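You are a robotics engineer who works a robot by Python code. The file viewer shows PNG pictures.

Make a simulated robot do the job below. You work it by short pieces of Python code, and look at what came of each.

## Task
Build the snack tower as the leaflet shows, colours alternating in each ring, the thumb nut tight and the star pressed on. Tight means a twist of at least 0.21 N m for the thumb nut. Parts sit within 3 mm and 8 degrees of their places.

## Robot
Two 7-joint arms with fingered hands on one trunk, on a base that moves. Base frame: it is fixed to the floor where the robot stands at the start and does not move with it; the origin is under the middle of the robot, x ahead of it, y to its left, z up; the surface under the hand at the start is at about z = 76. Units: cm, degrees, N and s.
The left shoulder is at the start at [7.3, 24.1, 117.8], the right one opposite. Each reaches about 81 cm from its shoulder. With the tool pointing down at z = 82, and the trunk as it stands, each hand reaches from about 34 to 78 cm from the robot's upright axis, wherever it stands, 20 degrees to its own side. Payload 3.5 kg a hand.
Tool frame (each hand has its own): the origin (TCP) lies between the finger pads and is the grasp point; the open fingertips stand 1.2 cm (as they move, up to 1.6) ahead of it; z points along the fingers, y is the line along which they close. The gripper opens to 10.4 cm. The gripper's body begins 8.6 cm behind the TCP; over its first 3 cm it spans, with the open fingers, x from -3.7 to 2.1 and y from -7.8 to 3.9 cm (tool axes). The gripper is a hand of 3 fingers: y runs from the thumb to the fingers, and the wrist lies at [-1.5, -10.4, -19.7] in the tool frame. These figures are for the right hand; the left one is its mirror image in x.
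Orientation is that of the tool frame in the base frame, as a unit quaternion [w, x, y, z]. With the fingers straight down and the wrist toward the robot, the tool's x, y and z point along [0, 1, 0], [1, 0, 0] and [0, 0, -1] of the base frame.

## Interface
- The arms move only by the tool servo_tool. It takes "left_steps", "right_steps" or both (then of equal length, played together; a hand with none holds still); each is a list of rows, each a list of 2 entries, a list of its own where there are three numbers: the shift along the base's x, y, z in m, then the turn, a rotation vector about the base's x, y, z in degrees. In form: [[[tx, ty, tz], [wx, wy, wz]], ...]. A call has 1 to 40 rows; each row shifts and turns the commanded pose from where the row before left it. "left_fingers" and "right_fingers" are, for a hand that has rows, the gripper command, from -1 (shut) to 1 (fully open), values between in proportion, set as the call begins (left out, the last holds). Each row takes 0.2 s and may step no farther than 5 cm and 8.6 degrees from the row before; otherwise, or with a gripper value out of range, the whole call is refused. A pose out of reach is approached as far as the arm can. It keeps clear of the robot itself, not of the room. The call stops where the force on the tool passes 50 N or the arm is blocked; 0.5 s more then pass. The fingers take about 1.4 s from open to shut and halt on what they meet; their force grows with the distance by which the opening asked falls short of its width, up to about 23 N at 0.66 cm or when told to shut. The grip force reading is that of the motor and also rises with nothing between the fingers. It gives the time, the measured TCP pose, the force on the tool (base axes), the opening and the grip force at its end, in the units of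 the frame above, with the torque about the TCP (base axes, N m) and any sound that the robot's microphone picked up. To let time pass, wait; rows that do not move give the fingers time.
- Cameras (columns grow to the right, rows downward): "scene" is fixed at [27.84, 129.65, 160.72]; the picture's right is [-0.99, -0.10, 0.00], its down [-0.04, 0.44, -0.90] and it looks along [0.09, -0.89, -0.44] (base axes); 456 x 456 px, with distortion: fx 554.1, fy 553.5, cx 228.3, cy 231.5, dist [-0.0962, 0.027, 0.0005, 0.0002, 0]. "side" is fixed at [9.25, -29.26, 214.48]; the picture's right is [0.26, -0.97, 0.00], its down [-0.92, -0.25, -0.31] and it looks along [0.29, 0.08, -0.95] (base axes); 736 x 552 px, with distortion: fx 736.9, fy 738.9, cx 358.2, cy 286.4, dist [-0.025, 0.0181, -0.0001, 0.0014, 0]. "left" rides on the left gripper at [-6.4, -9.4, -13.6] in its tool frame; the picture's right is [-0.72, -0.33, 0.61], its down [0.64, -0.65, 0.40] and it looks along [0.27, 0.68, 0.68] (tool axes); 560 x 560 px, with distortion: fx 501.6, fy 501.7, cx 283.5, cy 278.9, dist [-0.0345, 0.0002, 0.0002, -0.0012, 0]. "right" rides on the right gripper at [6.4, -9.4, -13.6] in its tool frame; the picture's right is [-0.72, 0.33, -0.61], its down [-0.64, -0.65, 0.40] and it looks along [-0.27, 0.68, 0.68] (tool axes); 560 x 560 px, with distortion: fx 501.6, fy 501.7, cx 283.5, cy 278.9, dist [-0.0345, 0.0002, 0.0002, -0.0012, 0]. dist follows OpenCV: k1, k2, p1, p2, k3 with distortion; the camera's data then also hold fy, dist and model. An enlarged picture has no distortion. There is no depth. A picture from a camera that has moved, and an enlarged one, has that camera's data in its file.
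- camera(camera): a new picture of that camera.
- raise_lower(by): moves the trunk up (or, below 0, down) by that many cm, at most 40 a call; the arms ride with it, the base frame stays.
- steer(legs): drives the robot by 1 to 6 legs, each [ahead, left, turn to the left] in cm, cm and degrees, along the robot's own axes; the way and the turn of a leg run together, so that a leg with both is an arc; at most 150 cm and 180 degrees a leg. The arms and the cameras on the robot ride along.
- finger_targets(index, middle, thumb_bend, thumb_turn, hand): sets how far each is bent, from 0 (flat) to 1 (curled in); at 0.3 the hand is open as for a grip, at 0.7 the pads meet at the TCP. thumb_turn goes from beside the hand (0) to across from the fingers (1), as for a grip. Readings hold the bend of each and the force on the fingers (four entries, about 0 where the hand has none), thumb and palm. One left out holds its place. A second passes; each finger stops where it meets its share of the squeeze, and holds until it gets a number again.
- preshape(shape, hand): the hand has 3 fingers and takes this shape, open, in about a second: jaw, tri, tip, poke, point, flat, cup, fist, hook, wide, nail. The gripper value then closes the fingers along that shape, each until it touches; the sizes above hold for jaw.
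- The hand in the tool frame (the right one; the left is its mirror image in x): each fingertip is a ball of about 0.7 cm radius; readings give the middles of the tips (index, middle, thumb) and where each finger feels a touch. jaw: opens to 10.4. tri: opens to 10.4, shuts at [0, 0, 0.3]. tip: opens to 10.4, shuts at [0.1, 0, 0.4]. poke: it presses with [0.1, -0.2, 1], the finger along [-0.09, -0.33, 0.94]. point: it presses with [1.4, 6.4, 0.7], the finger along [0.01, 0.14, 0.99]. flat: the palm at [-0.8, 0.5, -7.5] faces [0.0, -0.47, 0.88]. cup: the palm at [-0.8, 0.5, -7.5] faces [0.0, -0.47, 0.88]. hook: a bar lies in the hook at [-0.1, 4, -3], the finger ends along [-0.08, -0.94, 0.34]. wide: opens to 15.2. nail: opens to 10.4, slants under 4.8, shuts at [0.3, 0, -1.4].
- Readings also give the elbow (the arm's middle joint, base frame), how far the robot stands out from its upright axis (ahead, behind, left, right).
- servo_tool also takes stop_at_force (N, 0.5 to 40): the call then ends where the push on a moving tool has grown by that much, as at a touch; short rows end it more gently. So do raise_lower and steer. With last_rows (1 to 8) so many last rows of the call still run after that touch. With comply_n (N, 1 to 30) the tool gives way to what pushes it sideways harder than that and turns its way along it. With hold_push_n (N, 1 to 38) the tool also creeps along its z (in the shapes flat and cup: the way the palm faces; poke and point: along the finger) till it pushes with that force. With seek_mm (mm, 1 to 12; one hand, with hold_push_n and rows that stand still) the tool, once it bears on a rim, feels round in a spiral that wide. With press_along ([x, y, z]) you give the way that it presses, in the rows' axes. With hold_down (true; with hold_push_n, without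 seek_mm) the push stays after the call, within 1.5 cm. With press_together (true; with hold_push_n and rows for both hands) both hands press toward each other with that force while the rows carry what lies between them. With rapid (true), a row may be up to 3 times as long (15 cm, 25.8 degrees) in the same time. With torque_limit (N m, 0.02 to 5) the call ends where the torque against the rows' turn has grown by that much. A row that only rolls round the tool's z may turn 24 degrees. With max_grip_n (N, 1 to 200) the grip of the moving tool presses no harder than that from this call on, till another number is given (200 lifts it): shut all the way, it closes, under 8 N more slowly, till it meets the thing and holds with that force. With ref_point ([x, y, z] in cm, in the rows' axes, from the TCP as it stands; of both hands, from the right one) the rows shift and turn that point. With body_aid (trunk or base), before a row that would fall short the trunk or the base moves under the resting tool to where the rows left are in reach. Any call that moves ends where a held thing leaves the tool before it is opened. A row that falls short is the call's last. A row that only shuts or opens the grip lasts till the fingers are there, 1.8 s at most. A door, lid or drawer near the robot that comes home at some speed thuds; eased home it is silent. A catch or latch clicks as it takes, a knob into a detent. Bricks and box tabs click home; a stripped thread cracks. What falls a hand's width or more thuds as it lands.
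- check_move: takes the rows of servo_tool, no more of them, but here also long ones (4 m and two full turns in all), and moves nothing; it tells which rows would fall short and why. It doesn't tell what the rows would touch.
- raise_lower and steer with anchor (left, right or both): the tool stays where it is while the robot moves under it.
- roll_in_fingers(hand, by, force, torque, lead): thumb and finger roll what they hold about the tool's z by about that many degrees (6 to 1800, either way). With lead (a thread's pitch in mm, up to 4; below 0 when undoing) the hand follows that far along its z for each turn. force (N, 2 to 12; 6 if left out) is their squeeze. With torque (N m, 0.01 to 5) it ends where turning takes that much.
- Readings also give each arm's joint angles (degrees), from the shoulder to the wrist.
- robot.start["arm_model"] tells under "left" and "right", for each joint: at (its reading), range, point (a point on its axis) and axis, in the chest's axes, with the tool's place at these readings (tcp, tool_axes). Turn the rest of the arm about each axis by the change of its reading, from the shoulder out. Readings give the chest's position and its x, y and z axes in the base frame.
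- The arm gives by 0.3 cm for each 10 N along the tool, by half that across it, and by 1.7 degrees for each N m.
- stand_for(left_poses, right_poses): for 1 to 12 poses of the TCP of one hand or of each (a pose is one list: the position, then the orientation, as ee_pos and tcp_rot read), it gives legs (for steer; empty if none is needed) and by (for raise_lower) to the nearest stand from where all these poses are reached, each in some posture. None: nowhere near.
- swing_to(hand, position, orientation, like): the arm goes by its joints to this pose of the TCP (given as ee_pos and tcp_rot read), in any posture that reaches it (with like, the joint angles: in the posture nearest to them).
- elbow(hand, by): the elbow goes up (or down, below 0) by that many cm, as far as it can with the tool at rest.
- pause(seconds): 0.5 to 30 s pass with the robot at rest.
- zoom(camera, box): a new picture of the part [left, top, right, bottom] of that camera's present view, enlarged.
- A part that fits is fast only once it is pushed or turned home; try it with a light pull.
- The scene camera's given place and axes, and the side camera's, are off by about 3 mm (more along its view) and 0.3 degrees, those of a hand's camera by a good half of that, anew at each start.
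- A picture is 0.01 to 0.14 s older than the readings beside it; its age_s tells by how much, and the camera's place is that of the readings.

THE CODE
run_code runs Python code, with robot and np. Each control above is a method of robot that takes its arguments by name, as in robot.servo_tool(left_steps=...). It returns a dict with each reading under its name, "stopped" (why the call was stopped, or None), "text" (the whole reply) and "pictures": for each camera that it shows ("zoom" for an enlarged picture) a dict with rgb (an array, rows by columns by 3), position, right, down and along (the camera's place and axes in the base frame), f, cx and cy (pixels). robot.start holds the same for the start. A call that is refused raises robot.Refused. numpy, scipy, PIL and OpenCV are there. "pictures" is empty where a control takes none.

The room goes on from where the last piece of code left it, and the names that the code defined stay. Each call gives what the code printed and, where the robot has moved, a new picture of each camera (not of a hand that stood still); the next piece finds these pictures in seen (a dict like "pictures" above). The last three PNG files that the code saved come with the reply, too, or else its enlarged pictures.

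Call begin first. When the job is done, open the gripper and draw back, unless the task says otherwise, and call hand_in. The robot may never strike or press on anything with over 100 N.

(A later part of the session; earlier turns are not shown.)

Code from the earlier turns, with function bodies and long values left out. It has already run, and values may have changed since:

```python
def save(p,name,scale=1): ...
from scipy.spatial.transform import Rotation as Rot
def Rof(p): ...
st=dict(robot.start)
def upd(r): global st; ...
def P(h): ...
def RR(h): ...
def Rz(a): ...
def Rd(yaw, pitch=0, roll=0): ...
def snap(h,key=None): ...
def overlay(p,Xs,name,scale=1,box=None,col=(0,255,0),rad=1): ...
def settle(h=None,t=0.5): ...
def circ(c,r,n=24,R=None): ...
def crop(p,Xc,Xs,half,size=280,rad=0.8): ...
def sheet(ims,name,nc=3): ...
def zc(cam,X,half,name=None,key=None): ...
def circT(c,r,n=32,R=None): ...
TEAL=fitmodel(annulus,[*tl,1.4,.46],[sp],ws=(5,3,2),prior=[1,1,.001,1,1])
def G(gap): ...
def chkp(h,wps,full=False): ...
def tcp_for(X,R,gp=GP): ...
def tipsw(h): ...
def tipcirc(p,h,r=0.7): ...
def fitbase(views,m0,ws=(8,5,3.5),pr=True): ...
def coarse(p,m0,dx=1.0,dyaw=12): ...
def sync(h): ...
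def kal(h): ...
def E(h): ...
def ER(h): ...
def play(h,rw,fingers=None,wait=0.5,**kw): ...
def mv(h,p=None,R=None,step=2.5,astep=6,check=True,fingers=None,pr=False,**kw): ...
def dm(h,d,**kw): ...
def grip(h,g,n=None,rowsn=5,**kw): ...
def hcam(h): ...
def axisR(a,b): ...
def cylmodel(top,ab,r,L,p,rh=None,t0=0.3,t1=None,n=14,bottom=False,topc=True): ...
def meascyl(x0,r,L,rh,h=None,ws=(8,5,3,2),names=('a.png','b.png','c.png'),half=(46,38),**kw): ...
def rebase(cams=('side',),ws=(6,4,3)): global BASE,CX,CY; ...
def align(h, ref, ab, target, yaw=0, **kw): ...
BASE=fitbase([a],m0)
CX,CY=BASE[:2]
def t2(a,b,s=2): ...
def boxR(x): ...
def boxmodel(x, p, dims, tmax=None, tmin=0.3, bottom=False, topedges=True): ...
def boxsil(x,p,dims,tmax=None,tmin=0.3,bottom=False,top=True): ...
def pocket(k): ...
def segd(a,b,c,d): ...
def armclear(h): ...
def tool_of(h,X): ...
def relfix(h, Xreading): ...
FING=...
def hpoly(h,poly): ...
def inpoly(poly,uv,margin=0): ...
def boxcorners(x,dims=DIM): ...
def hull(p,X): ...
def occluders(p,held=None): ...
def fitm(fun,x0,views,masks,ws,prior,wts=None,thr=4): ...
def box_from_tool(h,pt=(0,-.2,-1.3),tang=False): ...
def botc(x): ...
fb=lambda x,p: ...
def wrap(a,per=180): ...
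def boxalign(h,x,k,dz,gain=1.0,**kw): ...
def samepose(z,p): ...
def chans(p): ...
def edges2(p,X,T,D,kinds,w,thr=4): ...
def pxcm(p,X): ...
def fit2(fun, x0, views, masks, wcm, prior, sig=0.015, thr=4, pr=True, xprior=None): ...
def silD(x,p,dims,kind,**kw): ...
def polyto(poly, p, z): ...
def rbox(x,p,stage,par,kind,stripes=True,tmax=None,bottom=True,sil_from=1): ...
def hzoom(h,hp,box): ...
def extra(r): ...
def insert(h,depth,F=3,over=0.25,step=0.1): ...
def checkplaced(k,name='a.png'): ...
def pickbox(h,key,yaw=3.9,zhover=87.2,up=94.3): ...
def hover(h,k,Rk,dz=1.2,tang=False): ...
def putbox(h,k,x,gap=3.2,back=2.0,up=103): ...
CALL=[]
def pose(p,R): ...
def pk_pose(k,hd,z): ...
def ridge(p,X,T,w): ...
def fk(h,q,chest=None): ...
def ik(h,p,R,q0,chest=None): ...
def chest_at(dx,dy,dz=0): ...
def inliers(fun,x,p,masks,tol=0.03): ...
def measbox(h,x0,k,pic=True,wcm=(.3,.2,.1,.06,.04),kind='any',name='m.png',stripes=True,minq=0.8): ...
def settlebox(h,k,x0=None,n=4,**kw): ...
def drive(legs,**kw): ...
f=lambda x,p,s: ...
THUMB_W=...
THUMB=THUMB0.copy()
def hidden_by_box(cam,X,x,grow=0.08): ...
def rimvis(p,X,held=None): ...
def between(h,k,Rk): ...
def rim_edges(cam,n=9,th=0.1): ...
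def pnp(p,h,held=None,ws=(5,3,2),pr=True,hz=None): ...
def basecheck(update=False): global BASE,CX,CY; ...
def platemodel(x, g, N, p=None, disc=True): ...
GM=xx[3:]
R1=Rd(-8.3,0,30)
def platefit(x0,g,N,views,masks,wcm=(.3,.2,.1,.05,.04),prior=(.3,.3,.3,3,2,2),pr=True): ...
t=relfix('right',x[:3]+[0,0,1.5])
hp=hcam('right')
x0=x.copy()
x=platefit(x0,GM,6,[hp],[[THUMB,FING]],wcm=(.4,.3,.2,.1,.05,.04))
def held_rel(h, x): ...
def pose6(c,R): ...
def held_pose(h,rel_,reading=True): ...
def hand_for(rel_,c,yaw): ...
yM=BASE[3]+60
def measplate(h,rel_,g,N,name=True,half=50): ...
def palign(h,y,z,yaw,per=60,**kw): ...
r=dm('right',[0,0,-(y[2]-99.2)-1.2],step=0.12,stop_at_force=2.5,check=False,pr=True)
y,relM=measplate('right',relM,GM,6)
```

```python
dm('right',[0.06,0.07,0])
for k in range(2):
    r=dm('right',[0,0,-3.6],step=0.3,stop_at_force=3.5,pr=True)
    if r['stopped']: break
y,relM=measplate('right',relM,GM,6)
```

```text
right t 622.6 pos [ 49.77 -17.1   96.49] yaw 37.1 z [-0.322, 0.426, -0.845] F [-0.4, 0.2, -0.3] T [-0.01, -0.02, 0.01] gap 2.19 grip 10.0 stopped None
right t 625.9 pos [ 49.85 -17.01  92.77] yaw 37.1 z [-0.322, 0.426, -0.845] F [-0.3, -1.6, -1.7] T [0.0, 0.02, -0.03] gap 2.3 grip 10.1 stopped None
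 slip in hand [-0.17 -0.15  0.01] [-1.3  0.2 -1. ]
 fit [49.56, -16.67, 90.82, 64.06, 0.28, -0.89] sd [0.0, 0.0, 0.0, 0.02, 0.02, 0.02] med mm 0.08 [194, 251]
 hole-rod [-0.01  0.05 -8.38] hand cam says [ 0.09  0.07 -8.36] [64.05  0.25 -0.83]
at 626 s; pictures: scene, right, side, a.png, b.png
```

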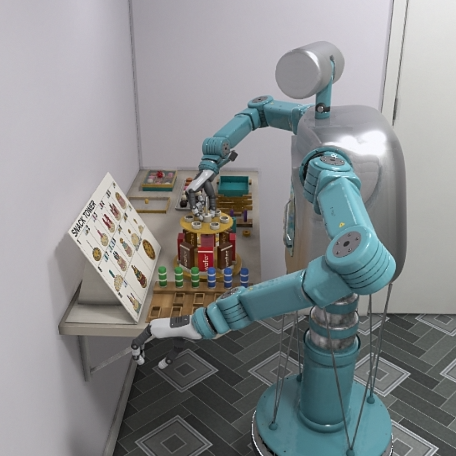

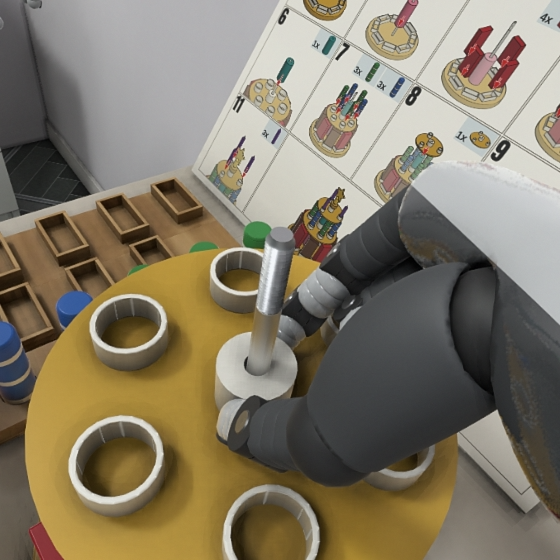

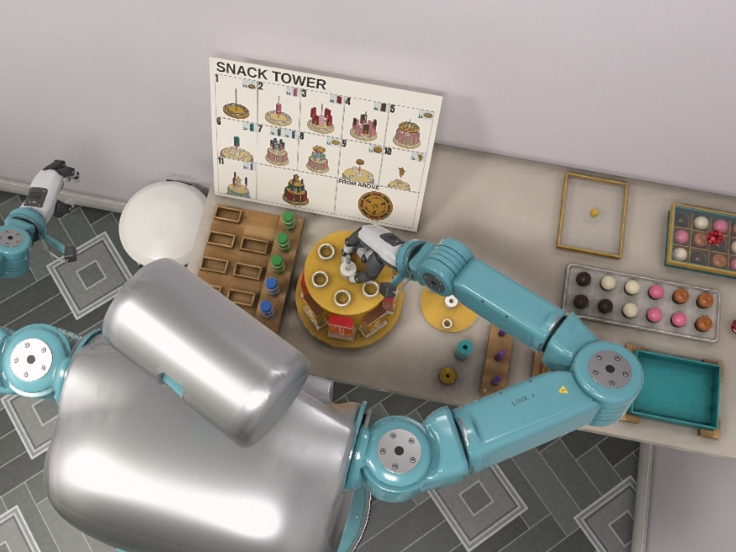

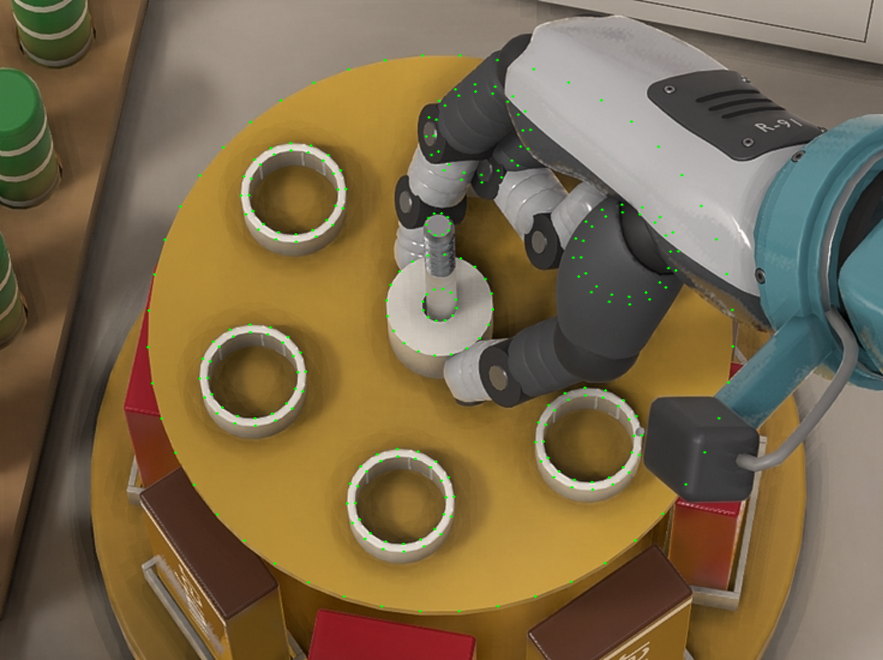

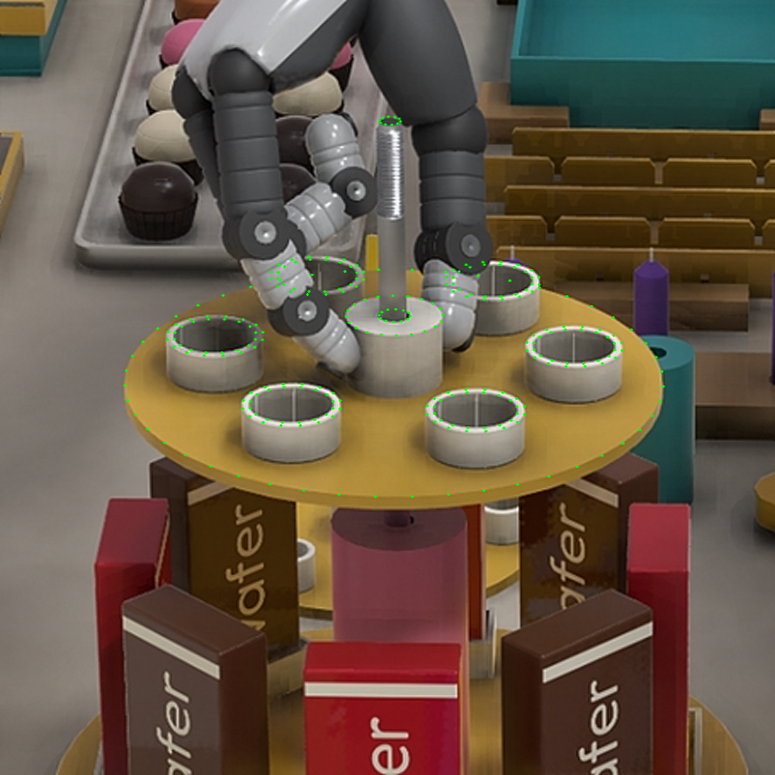

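```python
palign('right',y+[0,0,0,0,-.1,.3],y[2]-0.3,yM,step=0.5)
r=dm('right',[0,0,-3.3],step=0.3,stop_at_force=3.5,pr=True)
y,relM=measplate('right',relM,GM,6,name=False)
went=insert('right',y[2]-86.49,F=3)
y,relM=measplate('right',relM,GM,6,name=False)
if y[2]<86.62:
    grip('right',G(4.2),None,5)
    r=mv('right',E('right')+[0,0,2.0],step=0.5,stop_at_force=3)
    mv('right',E('right')-9*ER('right')[:,2],step=1.2)
    mv('right',[56,-42,102],Rd(25,0,20))
    MIDZ=86.8; MIDR=7.8
    vs=[zc('side',[CX,CY,87],52),zc('scene',[CX,CY,88],42)]
    MID=fit2(lambda x,p,s:platemodel(x,GM,6),y,vs,[[],[]],(.3,.2,.1,.05,.04),(.3,.3,.3,3,.5,.5)); print(MID[:2]-[CX,CY],MID[3]-yM)
    save(vs[0],'a.png'); save(vs[1],'b.png',1.6); basecheck()
```

```text
right t 630.0 pos [ 49.66 -17.06  89.2 ] yaw 38.1 z [-0.335, 0.412, -0.847] F [2.9, 0.2, -0.5] T [0.0, 0.04, -0.02] gap 2.33 grip 9.3 stopped None
 slip in hand [ 0.02 -0.02 -0.12] [-0.1  0.2  0.7]
 fit [49.5, -16.72, 87.25, 64.49, -0.25, -0.15] sd [0.0, 0.0, 0.0, 0.02, 0.02, 0.02] med mm 0.05 [200, 251]
 hole-rod [ -0.07   0.   -11.95] hand cam says [ -0.1   -0.05 -11.82] [64.4  -0.33 -0.1 ]
  STOP: stopped in row 10 (right hand): the force on the tool changed by as much as was asked; the commanded pose now lies on the row's line, as far along as the tool got F [0.5, 0.2, 1.3]
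 went 0.82 of 0.76 F [0.1, -0.2, 1.9] stop
 slip in hand [0.08 0.12 0.01] [-0.4  0.2  1.4]
 fit [49.54, -16.73, 86.61, 63.05, -0.25, 0.3] sd [0.0, 0.0, 0.0, 0.02, 0.02, 0.03] med mm 0.08 [201, 249]
 hole-rod [ -0.03  -0.01 -12.59] hand cam says [  0.06   0.04 -12.62] [63.03 -0.44  0.33]
gap 4.3 grip 0.0 ff [0.1, 0.1, 0.0, 0.0, 0.0, 0.0] tips [[0.06, 2.71, 0.34], [-0.93, -0.39, -4.88], [-0.04, -2.9, 0.34]] F [-0.6, -0.2, 0.0]
 fit [49.52, -16.75, 86.6, 63.37, 0.01, 0.02] sd [0.0, 0.0, 0.0, 0.02, 0.02, 0.02] med mm 0.05 [265, 267]
[-0.05 -0.03] -1.4515991820216954
 base check: shift [-0.02, -0.004, -0.002] n 41 of 42 med px 0.19
at 643 s; pictures: scene, right, side, a.png, b.png
```

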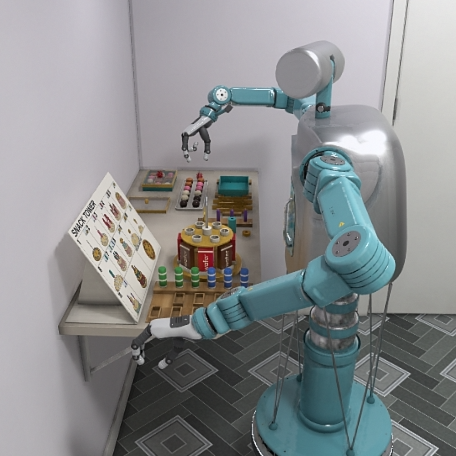

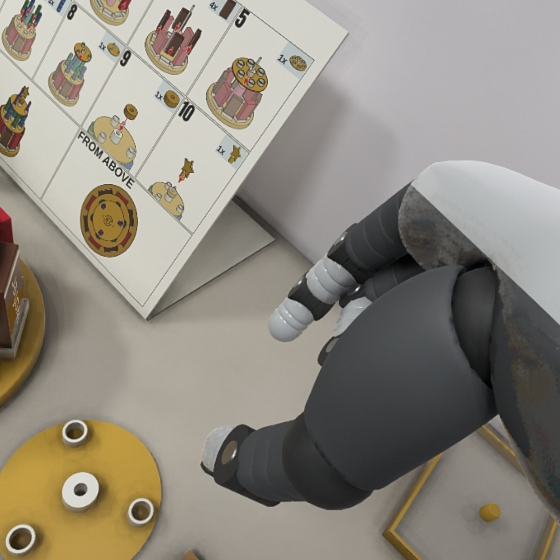

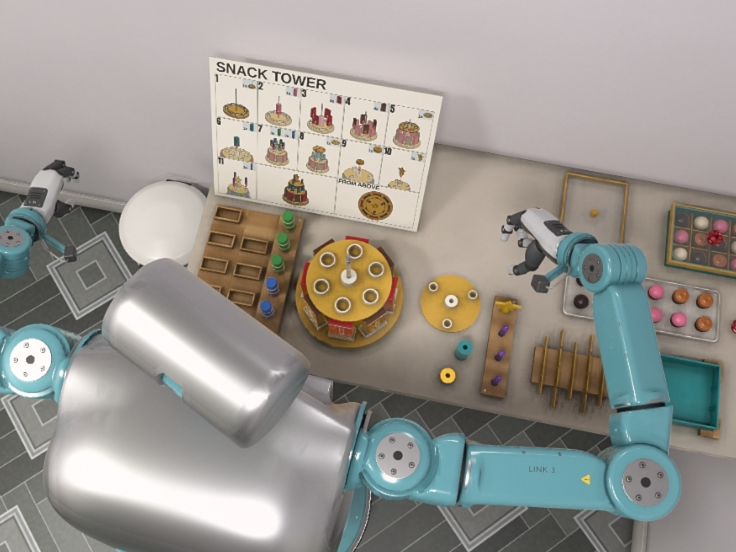

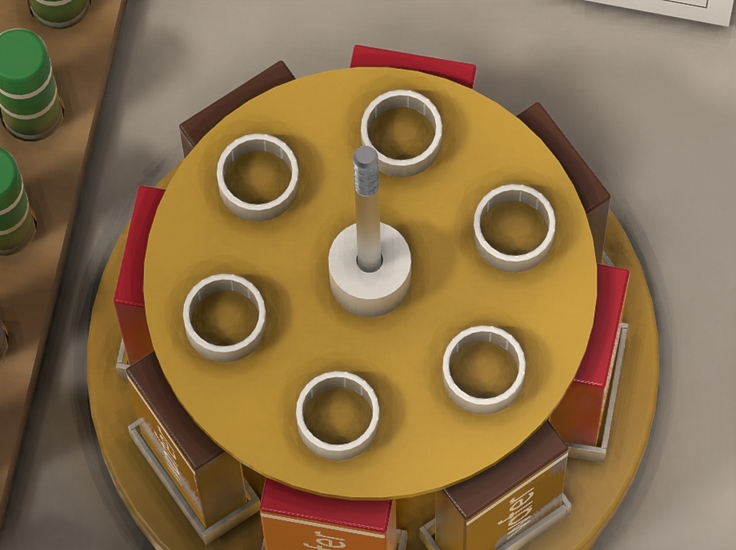

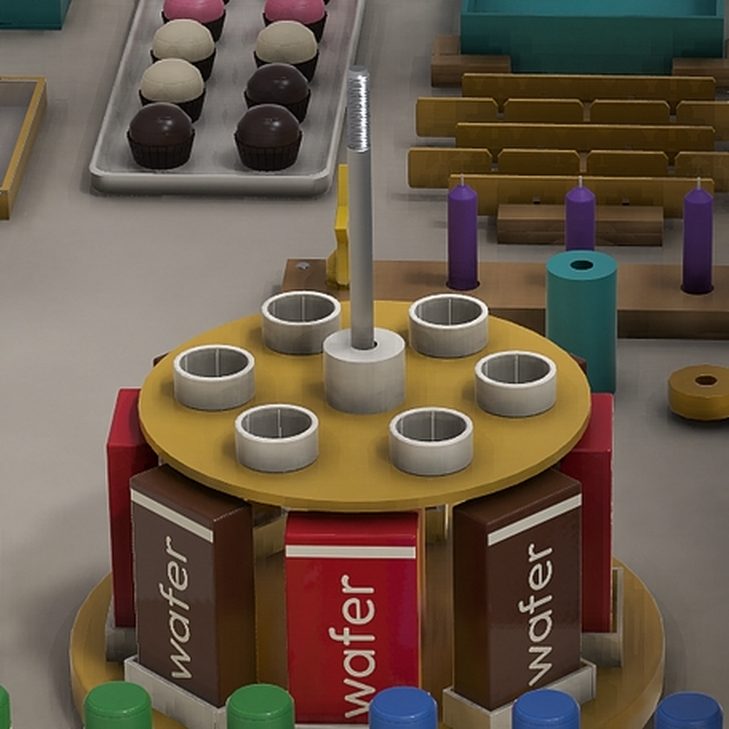

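```python
drive([[-10.5,7,0]])
MS={'left':[],'right':[]}
def mount_sample(p):
    h=p['hand']; MS[h].append(((np.array(p['position'])-p['tcp'])@p['Rt'],Rof(p)@p['Rt']))
for p in CALL: mount_sample(p)
print(np.array([m[0] for m in MS['left']]).round(3).tolist())
_snap0=snap
def snap(h,key=None):
    p=_snap0(h,key); mount_sample(p); return p
upd(robot.preshape(shape='tri',hand='right')); settle()
R1=Rd(25,0,30); tp=np.array([TEAL[0],TEAL[1],79.7])
w=[(tcp_for(tp+[0,0,12],R1),R1),(tcp_for(tp,R1),R1),(tcp_for(tp+[0,0,25],R1),R1),(tcp_for([CX,CY,104.5],R1),R1),(tcp_for([CX,CY,92.6],R1),R1)]
print(chkp('right',w))
mv('right',*w[0],fingers=G(4.4)); snap('right')
mv('right',tcp_for(tp+[0,0,4.5],R1),R1,step=1.5)
def cylD(x,p,r,L,rh,kind,t0=0.3,t1=None,bottom=False,topc=True,n=12,rtop=None):
    R=axisR(*x[3:5]); ax=R[:,2]; top=np.array(x[:3]); t1=L-0.3 if t1 is None else t1; out=[]
    v=np.array(p['position'])-top; v-=ax*(v@ax); Dd=np.linalg.norm(v); v/=Dd; s=np.cross(ax,v); c=r/Dd
    if topc:
        a=np.linspace(np.pi-1.35,np.pi+1.35,16); V=np.cos(a)[:,None]*v+np.sin(a)[:,None]*s; out.append((top+(rtop or r)*V,np.cross(ax,V),-V,[kind]*16))
        if topc=='full':
            a=np.linspace(-1.35,1.35,14); V=np.cos(a)[:,None]*v+np.sin(a)[:,None]*s; out.append((top+r*V,np.cross(ax,V),-V,['any']*14))
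    if rh:
        X,T=circT(top,rh,16,R); out.append((X,T,top-X,['any']*16))
    for sg in(-1,1):
        o=(c*v+sg*np.sqrt(1-c*c)*s); ts=np.linspace(t0,t1,n)
        out.append((top+r*o-ts[:,None]*ax,np.tile(ax,(n,1)),np.tile(-o,(n,1)),[kind]*n))
    if bottom:
        a=np.linspace(-1.2,1.2,12); V=np.cos(a)[:,None]*v+np.sin(a)[:,None]*s; out.append((top-L*ax+r*V,np.cross(ax,V),-V,[kind]*12))
    return [np.concatenate([o[i] for o in out]) for i in range(4)]
ft=lambda x,p,s:cylD(x,p,1.4,5.3,.45,'green',bottom=True,topc='full')
hp=hcam('right'); x=fit2(ft,[*TEAL[:3],0,0],[hp],[[THUMB,THUMB_W]],(.3,.2,.1,.05),[.3,.3,.15,.1,.1])
overlay(hp,ft(x,hp,0)[0],'a.png',1.6)
print(np.array([m[0] for m in MS['right']]).round(3).tolist())
```

```text
robot [0.09, -0.82, 0.1] stopped None chest [5.77, -0.93, 117.8] [42.99 47.25 85.07] [ 45.91 -34.98 102.03]
[[-6.427, -9.368, -13.48], [-6.182, -9.582, -13.691], [-6.325, -9.226, -13.544], [-6.326, -9.46, -13.491], [-6.431, -9.236, -13.743]]
(True, 'every row is in reach')
  resync right [-0.17  0.06 -0.31] [-0.08 -0.17  0.15]
 fit [44.31, -40.39, 81.27, 0.0, 0.0] sd [0.3, 0.3, 0.15, 0.1, 0.1] med mm 0.00 [0]
[[6.384, -9.319, -13.641], [6.49, -9.444, -13.518]]
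at 651 s; pictures: scene, right, left, side, a.png
```

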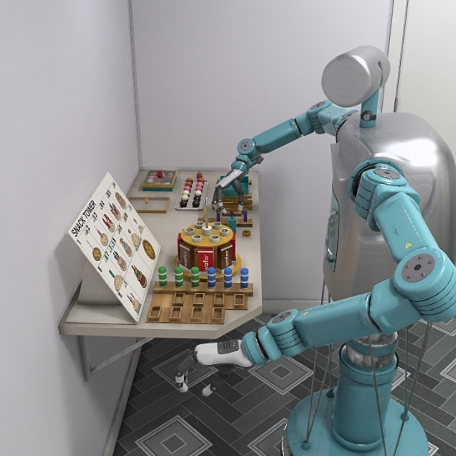

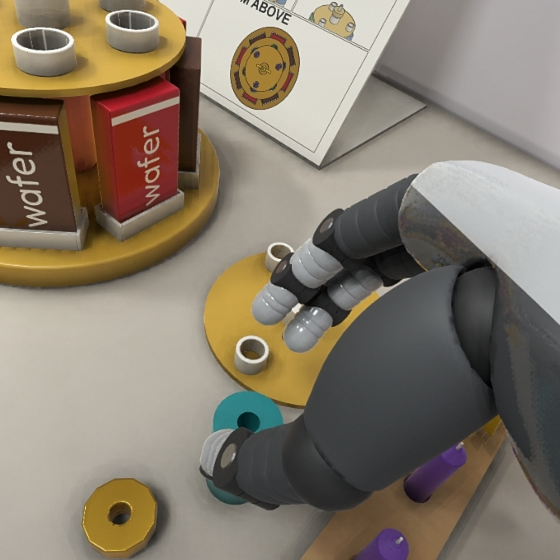

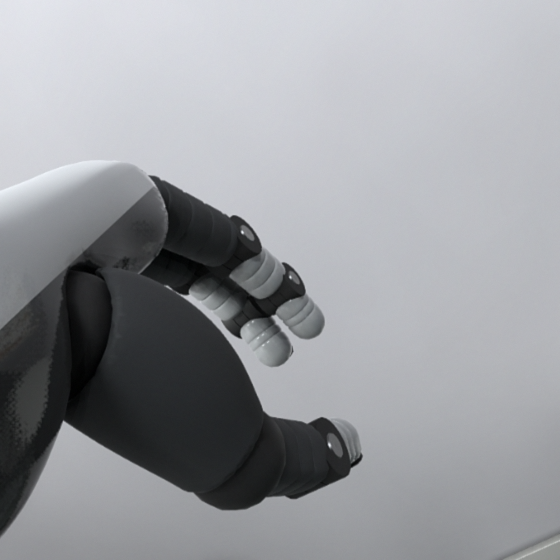

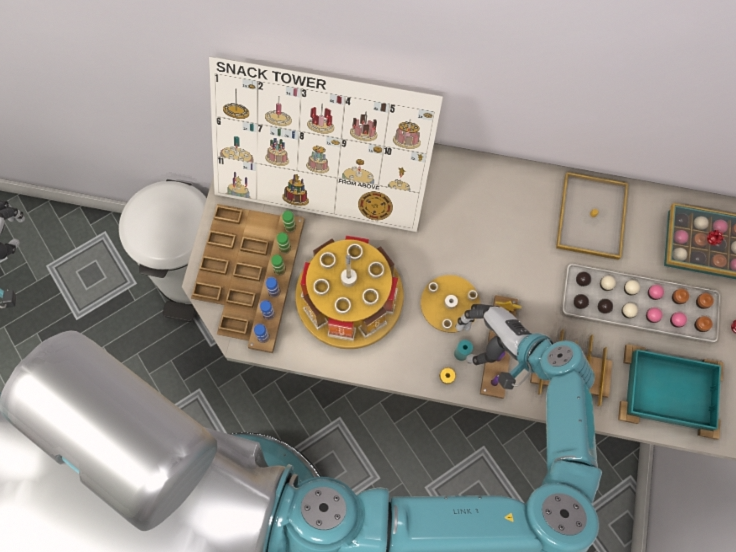

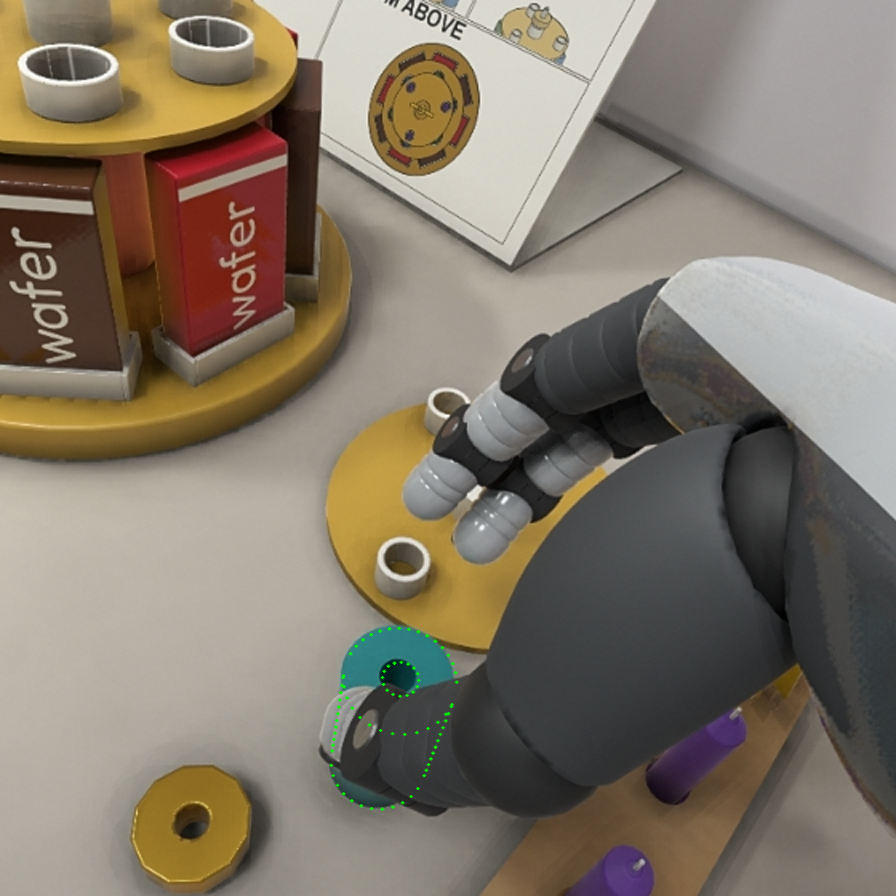

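```python
def orth(M): u,s,vt=np.linalg.svd(M); return u@vt
mir=np.diag([-1,1,1.])
Mr=np.mean([m[1] for m in MS['right']]+[np.diag([-1,1,1.])@m[1]@mir for m in MS['left']],0); print(Mr.round(3).tolist())
MOUNT={'right':(np.array([6.37,-9.39,-13.61]),orth(Mr)),'left':(np.array([-6.37,-9.39,-13.61]),orth(np.diag([-1,1,1.])@Mr@mir))}
CT={}
def snap(h,key=None):
    p=_snap0(h,key); mount_sample(p); c0,M=MOUNT[h]; R=Rof(p).T@M; CT[h]=(np.array(p['position'])-R@c0,R); return p
def tool_of(h,X): return (np.array(X)-CT[h][0])@CT[h][1]
def held_rel(h,x): return tool_of(h,x[:3]),CT[h][1].T@axisR(x[4],x[5])@Rz(x[3])
def held_pose(h,rel_,reading=True):
    p,R=CT[h] if reading else (E(h),ER(h))
    return pose6(p+R@rel_[0],R@rel_[1])
r=mv('right',tcp_for(tp,R1),R1,step=0.6,stop_at_force=3); assert not r['stopped']
def centre(h,getpt,gp,n=3,tol=0.06):
    for i in range(n):
        X=getpt(); e=tool_of(h,X)-gp; d=ER(h)@e; print(' centre err (tool)',e)
        if np.linalg.norm(d[:2])<tol and abs(d[2])<0.15: break
        dm(h,d*0.85)
def tealpt():
    global x,hp
    hp=hcam('right'); x=fit2(ft,[*TEAL[:3],0,0],[hp],[[THUMB+[-8,22],THUMB]],(.3,.2,.1,.05),[.3,.3,.15,.1,.1]); return x[:3]-[0,0,1.6]
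centre('right',tealpt,np.array([0,-.15,.35]))
overlay(hp,ft(x,hp,0)[0],'a.png',1.6)
grip('right',-1,7,7)
dm('right',[0,0,4],step=0.8)
```

```text
[[-0.719, 0.327, -0.613], [-0.641, -0.653, 0.404], [-0.268, 0.684, 0.679]]
 fit [44.29, -40.39, 81.2, -0.04, -0.06] sd [0.02, 0.01, 0.03, 0.1, 0.09] med mm 0.06 [51]
 centre err (tool) [-0.06  0.32  0.13]
 fit [44.39, -40.32, 81.15, -0.04, -0.05] sd [0.02, 0.01, 0.03, 0.1, 0.09] med mm 0.07 [48]
 centre err (tool) [-0.05  0.04  0.01]
gap 1.89 grip 7.3 ff [3.6, 3.6, 0.0, 0.0, 7.0, 0.0] tips [[0.79, 1.46, 0.43], [-0.9, 1.46, 0.32], [-0.03, -2.08, 0.33]] F [-0.2, -0.6, 0.7]
at 660 s; pictures: scene, right, side, a.png
```

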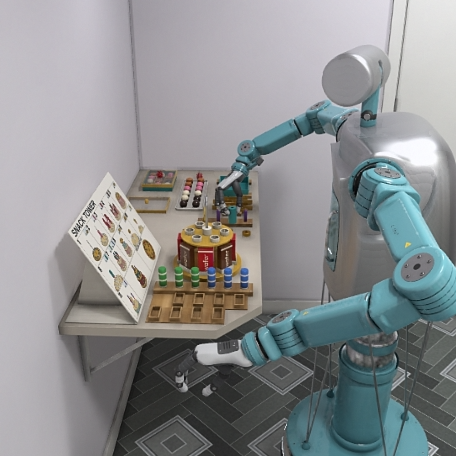

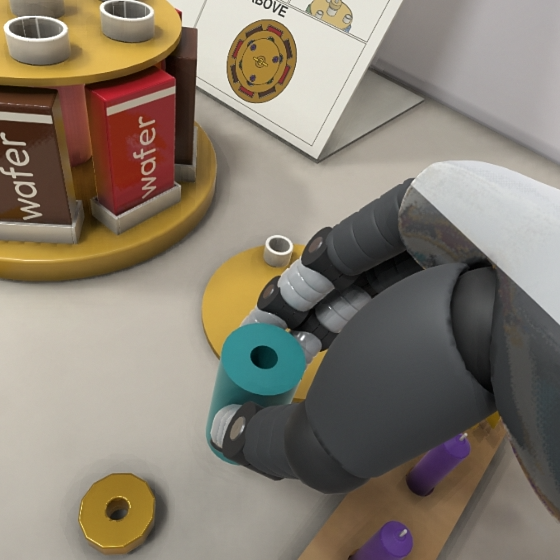

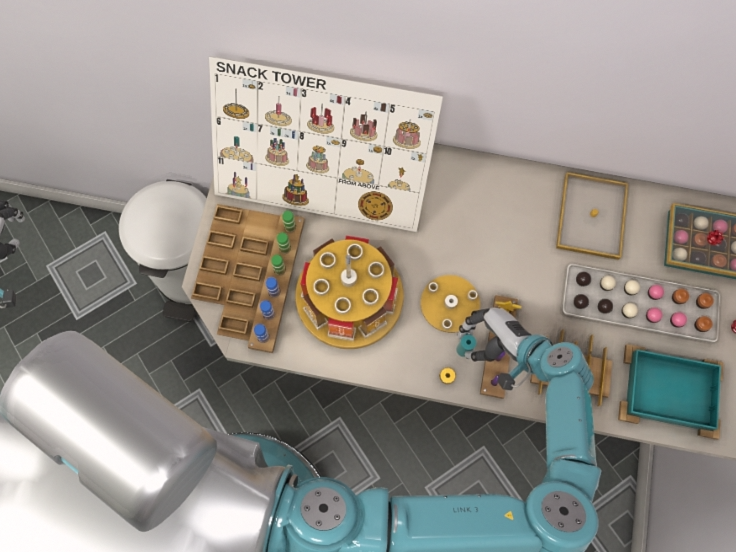

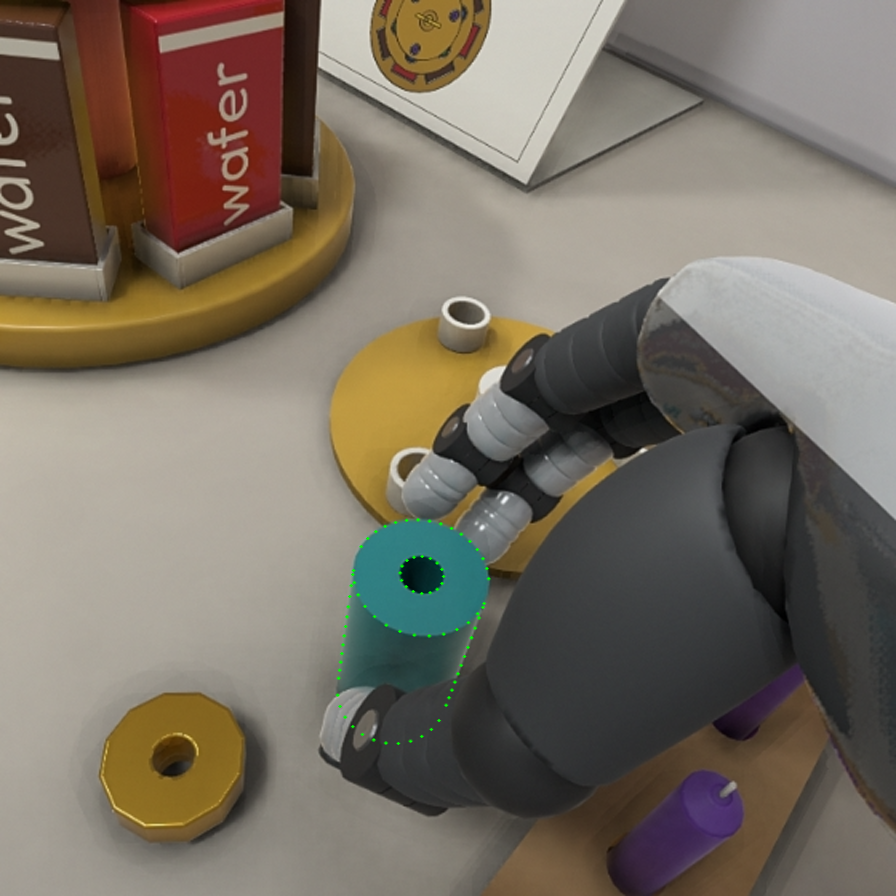

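```python
mv('right',tcp_for([TEAL[0]+1,TEAL[1]+2,104.5],R1),R1)
mv('right',tcp_for([CX,CY,100.5+3.7],R1,np.array([0,-.15,.35])),R1,step=1.5)
basecheck()
def measteal(x0,wcm=(.5,.3,.2,.1,.05,.04)):
    mid=np.array(x0[:3])-[0,0,3]; vs=[zc('side',mid,46),zc('scene',mid,38)]
    x=fit2(ft,x0,vs,[[],[]],wcm,[.4,.4,.4,3,3]); bot=x[:3]-5.3*axisR(*x[3:5])[:,2]; print(' foot-rod',bot-[CX,CY,99.2],'tilt',x[3:5])
    sheet([crop(v,mid,np.concatenate([ft(x,v,0)[0],circ([CX,CY,99.18],.3,10)]),170 if i==0 else 130,600) for i,v in enumerate(vs)],'m.png',2)
    return x,bot
x,bot=measteal([CX,CY,105.8,0,0])
```

```text
base check: shift [-0.005, -0.004, -0.024] n 42 of 42 med px 0.13
 fit [49.37, -16.73, 105.85, 3.44, 1.27] sd [0.0, 0.0, 0.0, 0.09, 0.1] med mm 0.10 [70, 78]
 foot-rod [-0.32  0.3   1.37] tilt [3.44 1.27]
at 667 s; pictures: scene, right, side, m.png
```

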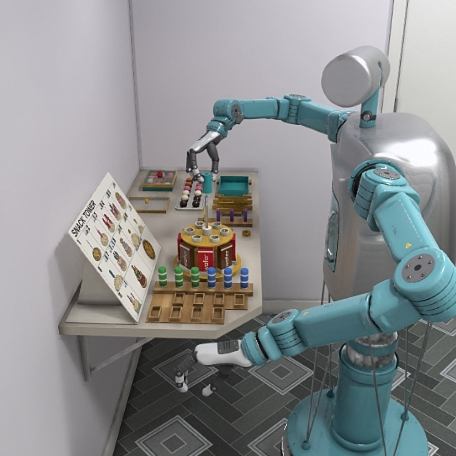

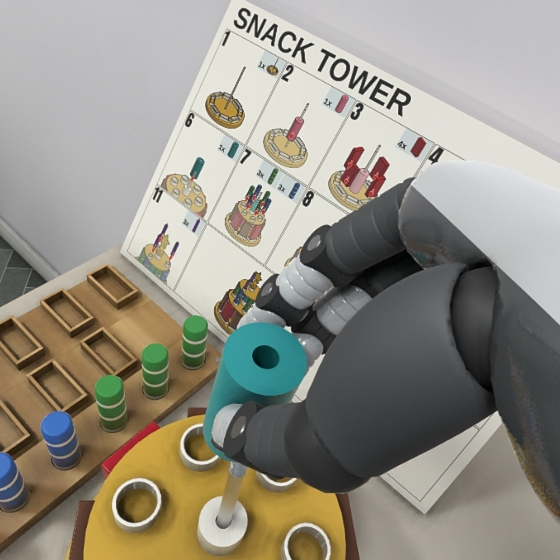

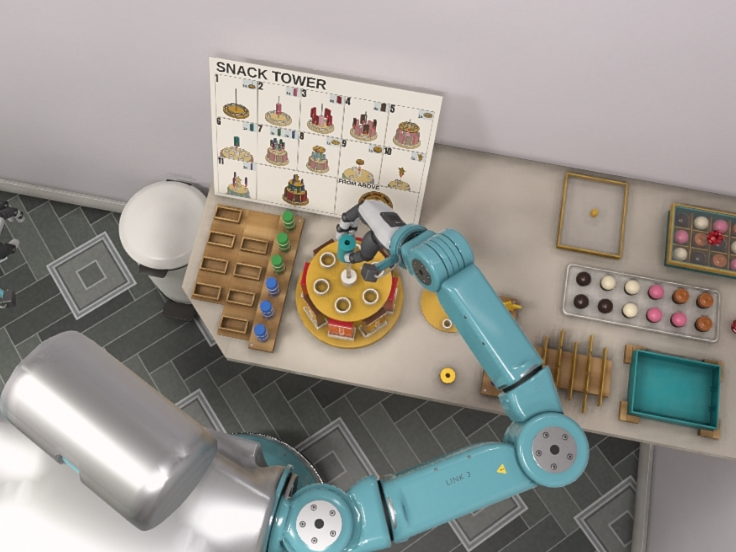

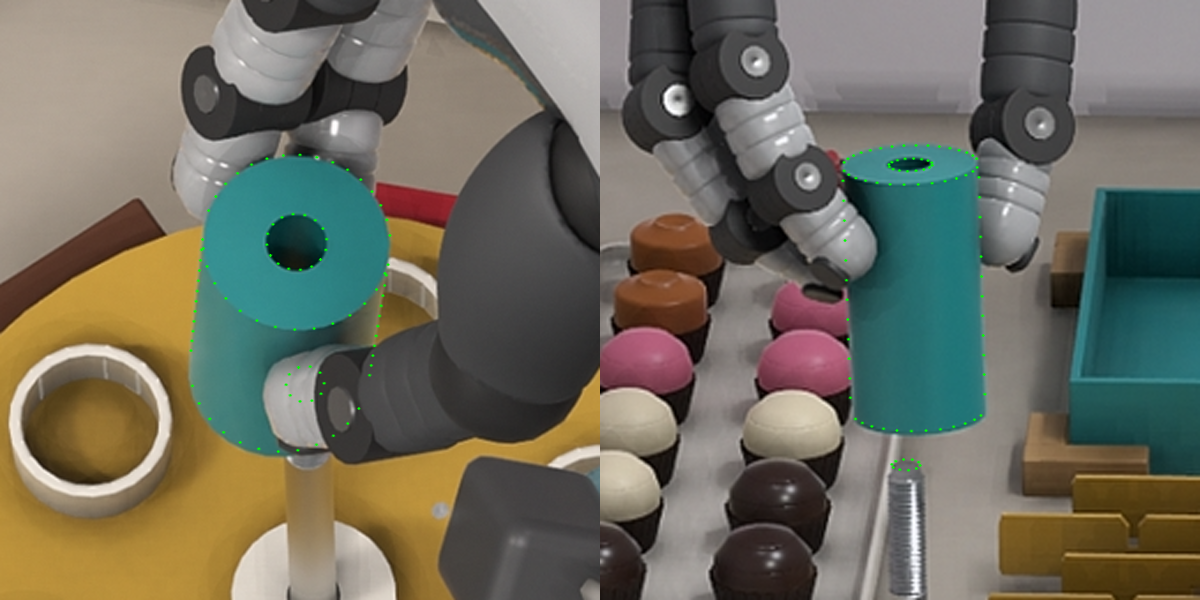

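```python
for i in range(4):
    d=bot[:2]-[CX,CY]
    if i>0 and np.linalg.norm(d)<0.07 and np.abs(x[3:5]).max()<0.9: break
    if i==0 or np.abs(x[3:5]).max()>=0.9: align('right',bot,x[3:5],[CX,CY,99.55],step=0.5); x0=[CX,CY,104.85,0,0]
    else: dm('right',[*(-0.75*d),0]); x0=x
    x,bot=measteal(x0,(.3,.2,.1,.05,.04))
else: raise RuntimeError('not aligned')
r=dm('right',[0,0,-(bot[2]-99.2)-1.3],step=0.12,stop_at_force=2.5,check=False,pr=True)
x,bot=measteal([CX,CY,E('right')[2]+1.3,0,0])
```

```text
fit [49.59, -16.7, 104.81, 0.11, 1.12] sd [0.0, 0.0, 0.0, 0.09, 0.09] med mm 0.09 [73, 76]
 foot-rod [-0.08  0.03  0.31] tilt [0.11 1.12]
 fit [49.61, -16.73, 104.89, 1.19, -0.69] sd [0.0, 0.0, 0.0, 0.09, 0.09] med mm 0.09 [70, 75]
 foot-rod [0.1  0.1  0.39] tilt [ 1.19 -0.69]
 fit [49.6, -16.82, 104.85, 0.14, 0.18] sd [0.0, 0.0, 0.0, 0.09, 0.08] med mm 0.09 [70, 77]
 foot-rod [ 0.01 -0.09  0.35] tilt [0.14 0.18]
 fit [49.58, -16.72, 104.85, 0.16, 0.12] sd [0.0, 0.0, 0.0, 0.09, 0.09] med mm 0.09 [71, 77]
 foot-rod [0.   0.02 0.35] tilt [0.16 0.12]
Traceback (most recent call last):
  File "code80", line 8, in <module>
    else: raise RuntimeError('not aligned')
          ^^^^^^^^^^^^^^^^^^^^^^^^^^^^^^^^^
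RuntimeError: not aligned
at 671 s; pictures: scene, right, side, m.png
```

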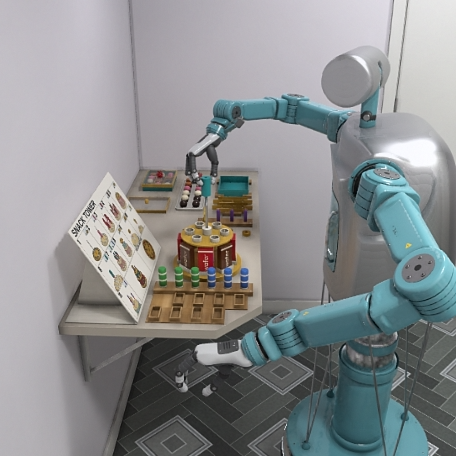

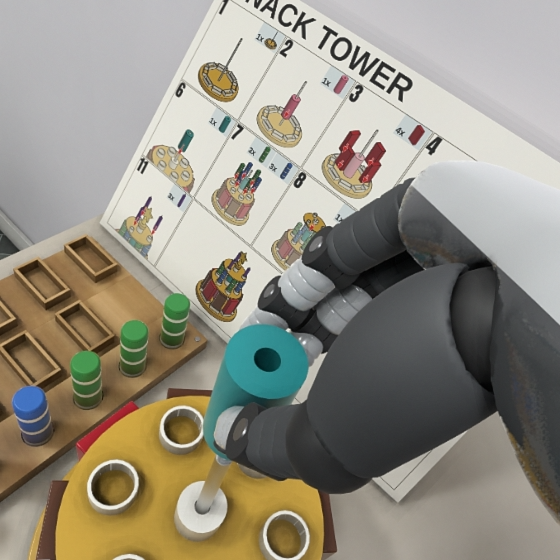

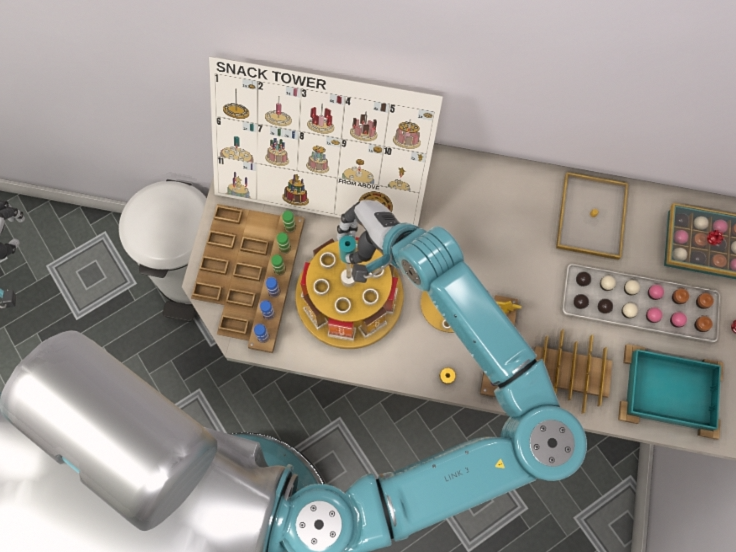

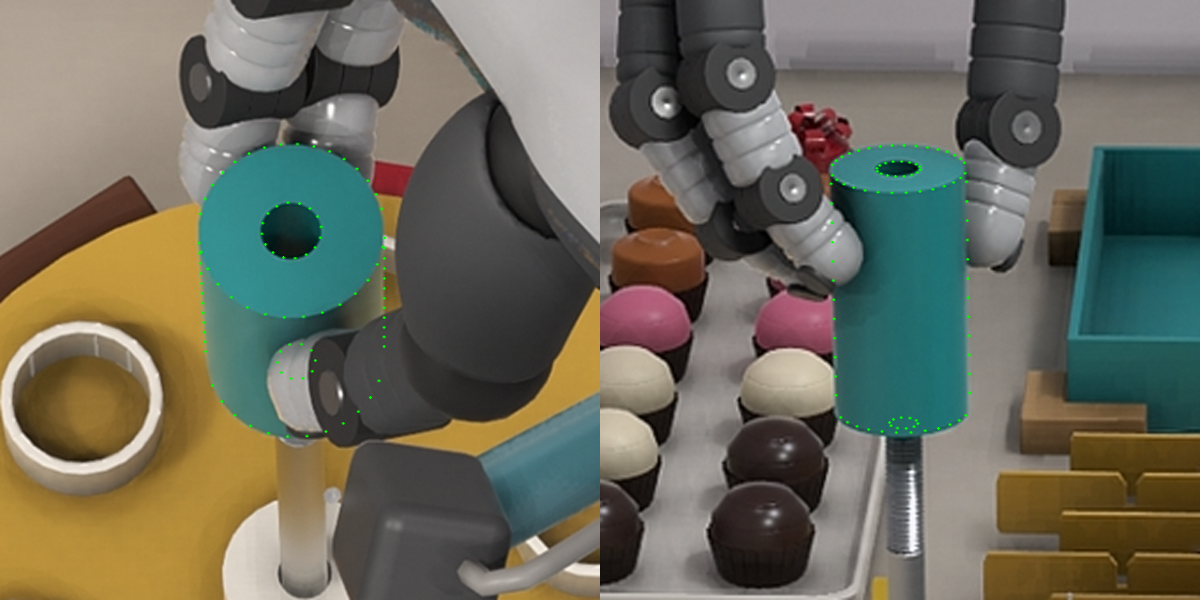

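```python
z0=E('right')[2]; zb=bot[2]
r=dm('right',[0,0,-1.7],step=0.12,stop_at_force=2.5,check=False,pr=True)
if not r['stopped']:
    for k in range(2):
        r=dm('right',[0,0,-4.0],step=0.3,stop_at_force=3.5,pr=True)
        if r['stopped']: break
x,bot=measteal([CX,CY,zb+E('right')[2]-z0+5.3,0,0])
```

```text
right t 675.1 pos [ 49.93 -16.79 101.87] yaw 25.0 z [-0.183, 0.381, -0.906] F [-0.4, -0.3, 0.5] T [0.0, 0.0, 0.03] gap 1.84 grip 6.4 stopped None
right t 678.7 pos [ 49.96 -16.76  97.79] yaw 25.0 z [-0.183, 0.381, -0.906] F [-0.6, -0.8, 0.5] T [0.0, 0.03, -0.04] gap 1.87 grip 6.8 stopped None
right t 682.4 pos [ 50.01 -16.91  93.9 ] yaw 25.0 z [-0.183, 0.381, -0.906] F [0.3, -0.3, 0.1] T [0.0, -0.02, -0.03] gap 1.96 grip 7.2 stopped None
 fit [49.61, -16.68, 95.13, 0.21, 0.88] sd [0.0, 0.0, 0.0, 0.09, 0.08] med mm 0.10 [66, 73]
 foot-rod [-0.04  0.06 -9.37] tilt [0.21 0.88]
at 682 s; pictures: scene, right, side, m.png
```

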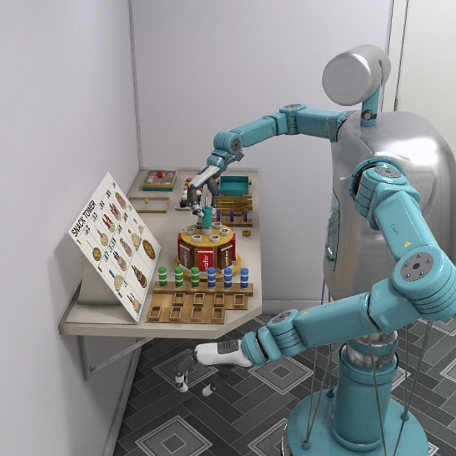

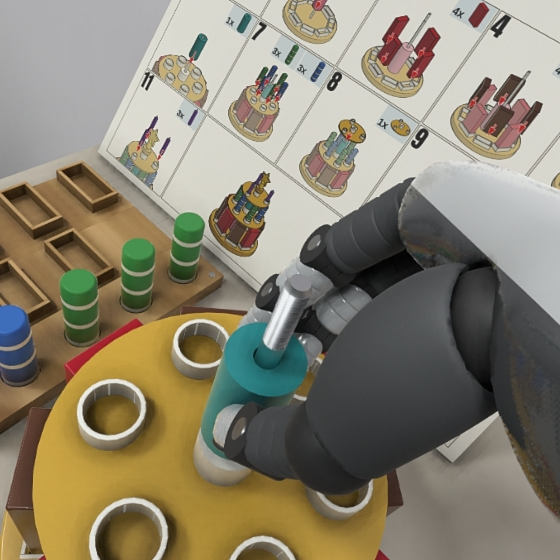

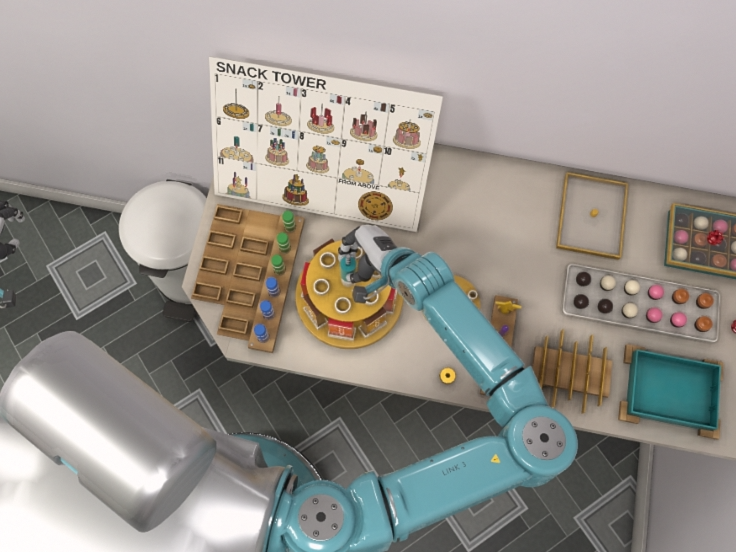

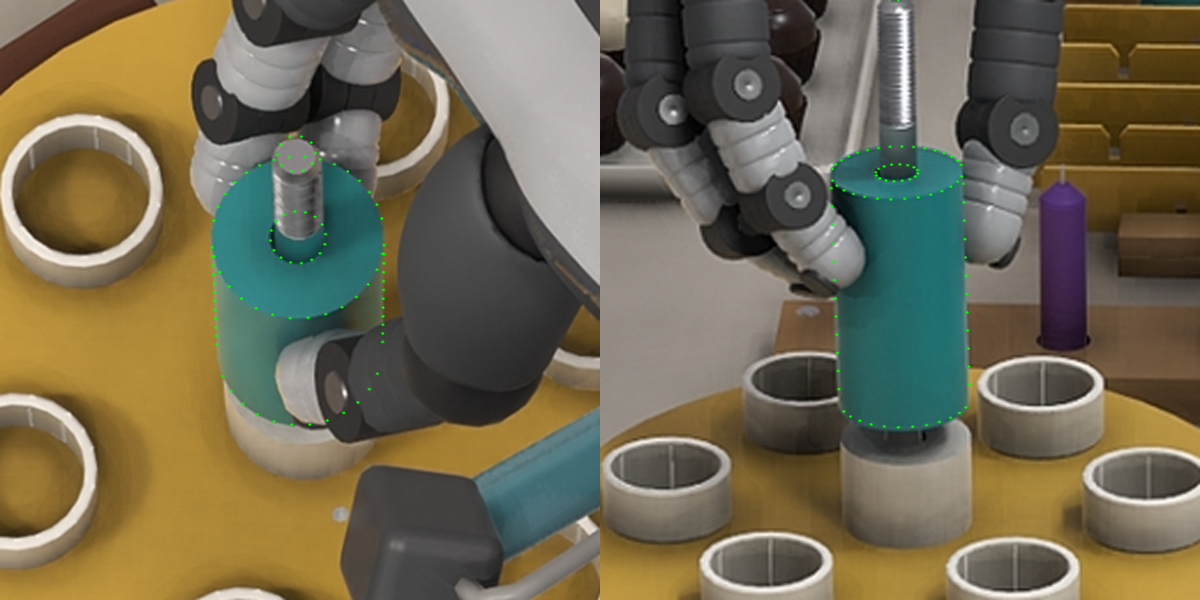

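```python
went=insert('right',bot[2]-88.9)
grip('right',G(4.6),None,5)
r=dm('right',[0,0,2.5],step=0.6,stop_at_force=3); assert not r['stopped']
mv('right',E('right')-8*ER('right')[:,2],step=1.2)
mv('right',[48,-44,103],Rd(25,0,10))
x,bot=measteal([CX,CY,94.2,0,0])
vs=[zc('side',[CX,CY,87],52),zc('scene',[CX,CY,88],42)]
MID=fit2(lambda x,p,s:platemodel(x,GM,6),MID,vs,[[],[]],(.3,.2,.1,.05,.04),(.3,.3,.3,3,.5,.5))
sr=zc('side',[48.5,-1.7,80],80,'a.png'); cr=zc('scene',[48.5,-1.7,80],54); save(cr,'b.png',2)
```

```text
STOP: stopped in row 11 (right hand): the force on the tool changed by as much as was asked; the commanded pose now lies on the row's line, as far along as the tool got F [0.2, -0.7, 0.0]
 went 0.91 of 0.93 F [0.2, -0.2, 1.6] stop
gap 4.44 grip 0.0 ff [0.0, 0.1, 0.1, 0.1, 0.0, 0.0] tips [[0.76, 2.95, 0.49], [-0.87, 2.94, 0.44], [-0.04, -3.14, 0.4]] F [-0.2, 0.0, 0.5]
 fit [49.56, -16.67, 94.28, 0.13, -0.02] sd [0.0, 0.0, 0.0, 0.07, 0.07] med mm 0.09 [76, 78]
 foot-rod [ -0.01   0.06 -10.22] tilt [ 0.13 -0.02]
 fit [49.52, -16.75, 86.6, 63.32, -0.0, 0.0] sd [0.0, 0.0, 0.0, 0.02, 0.02, 0.02] med mm 0.05 [249, 237]
at 695 s; pictures: scene, right, side, m.png, a.png, b.png
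```

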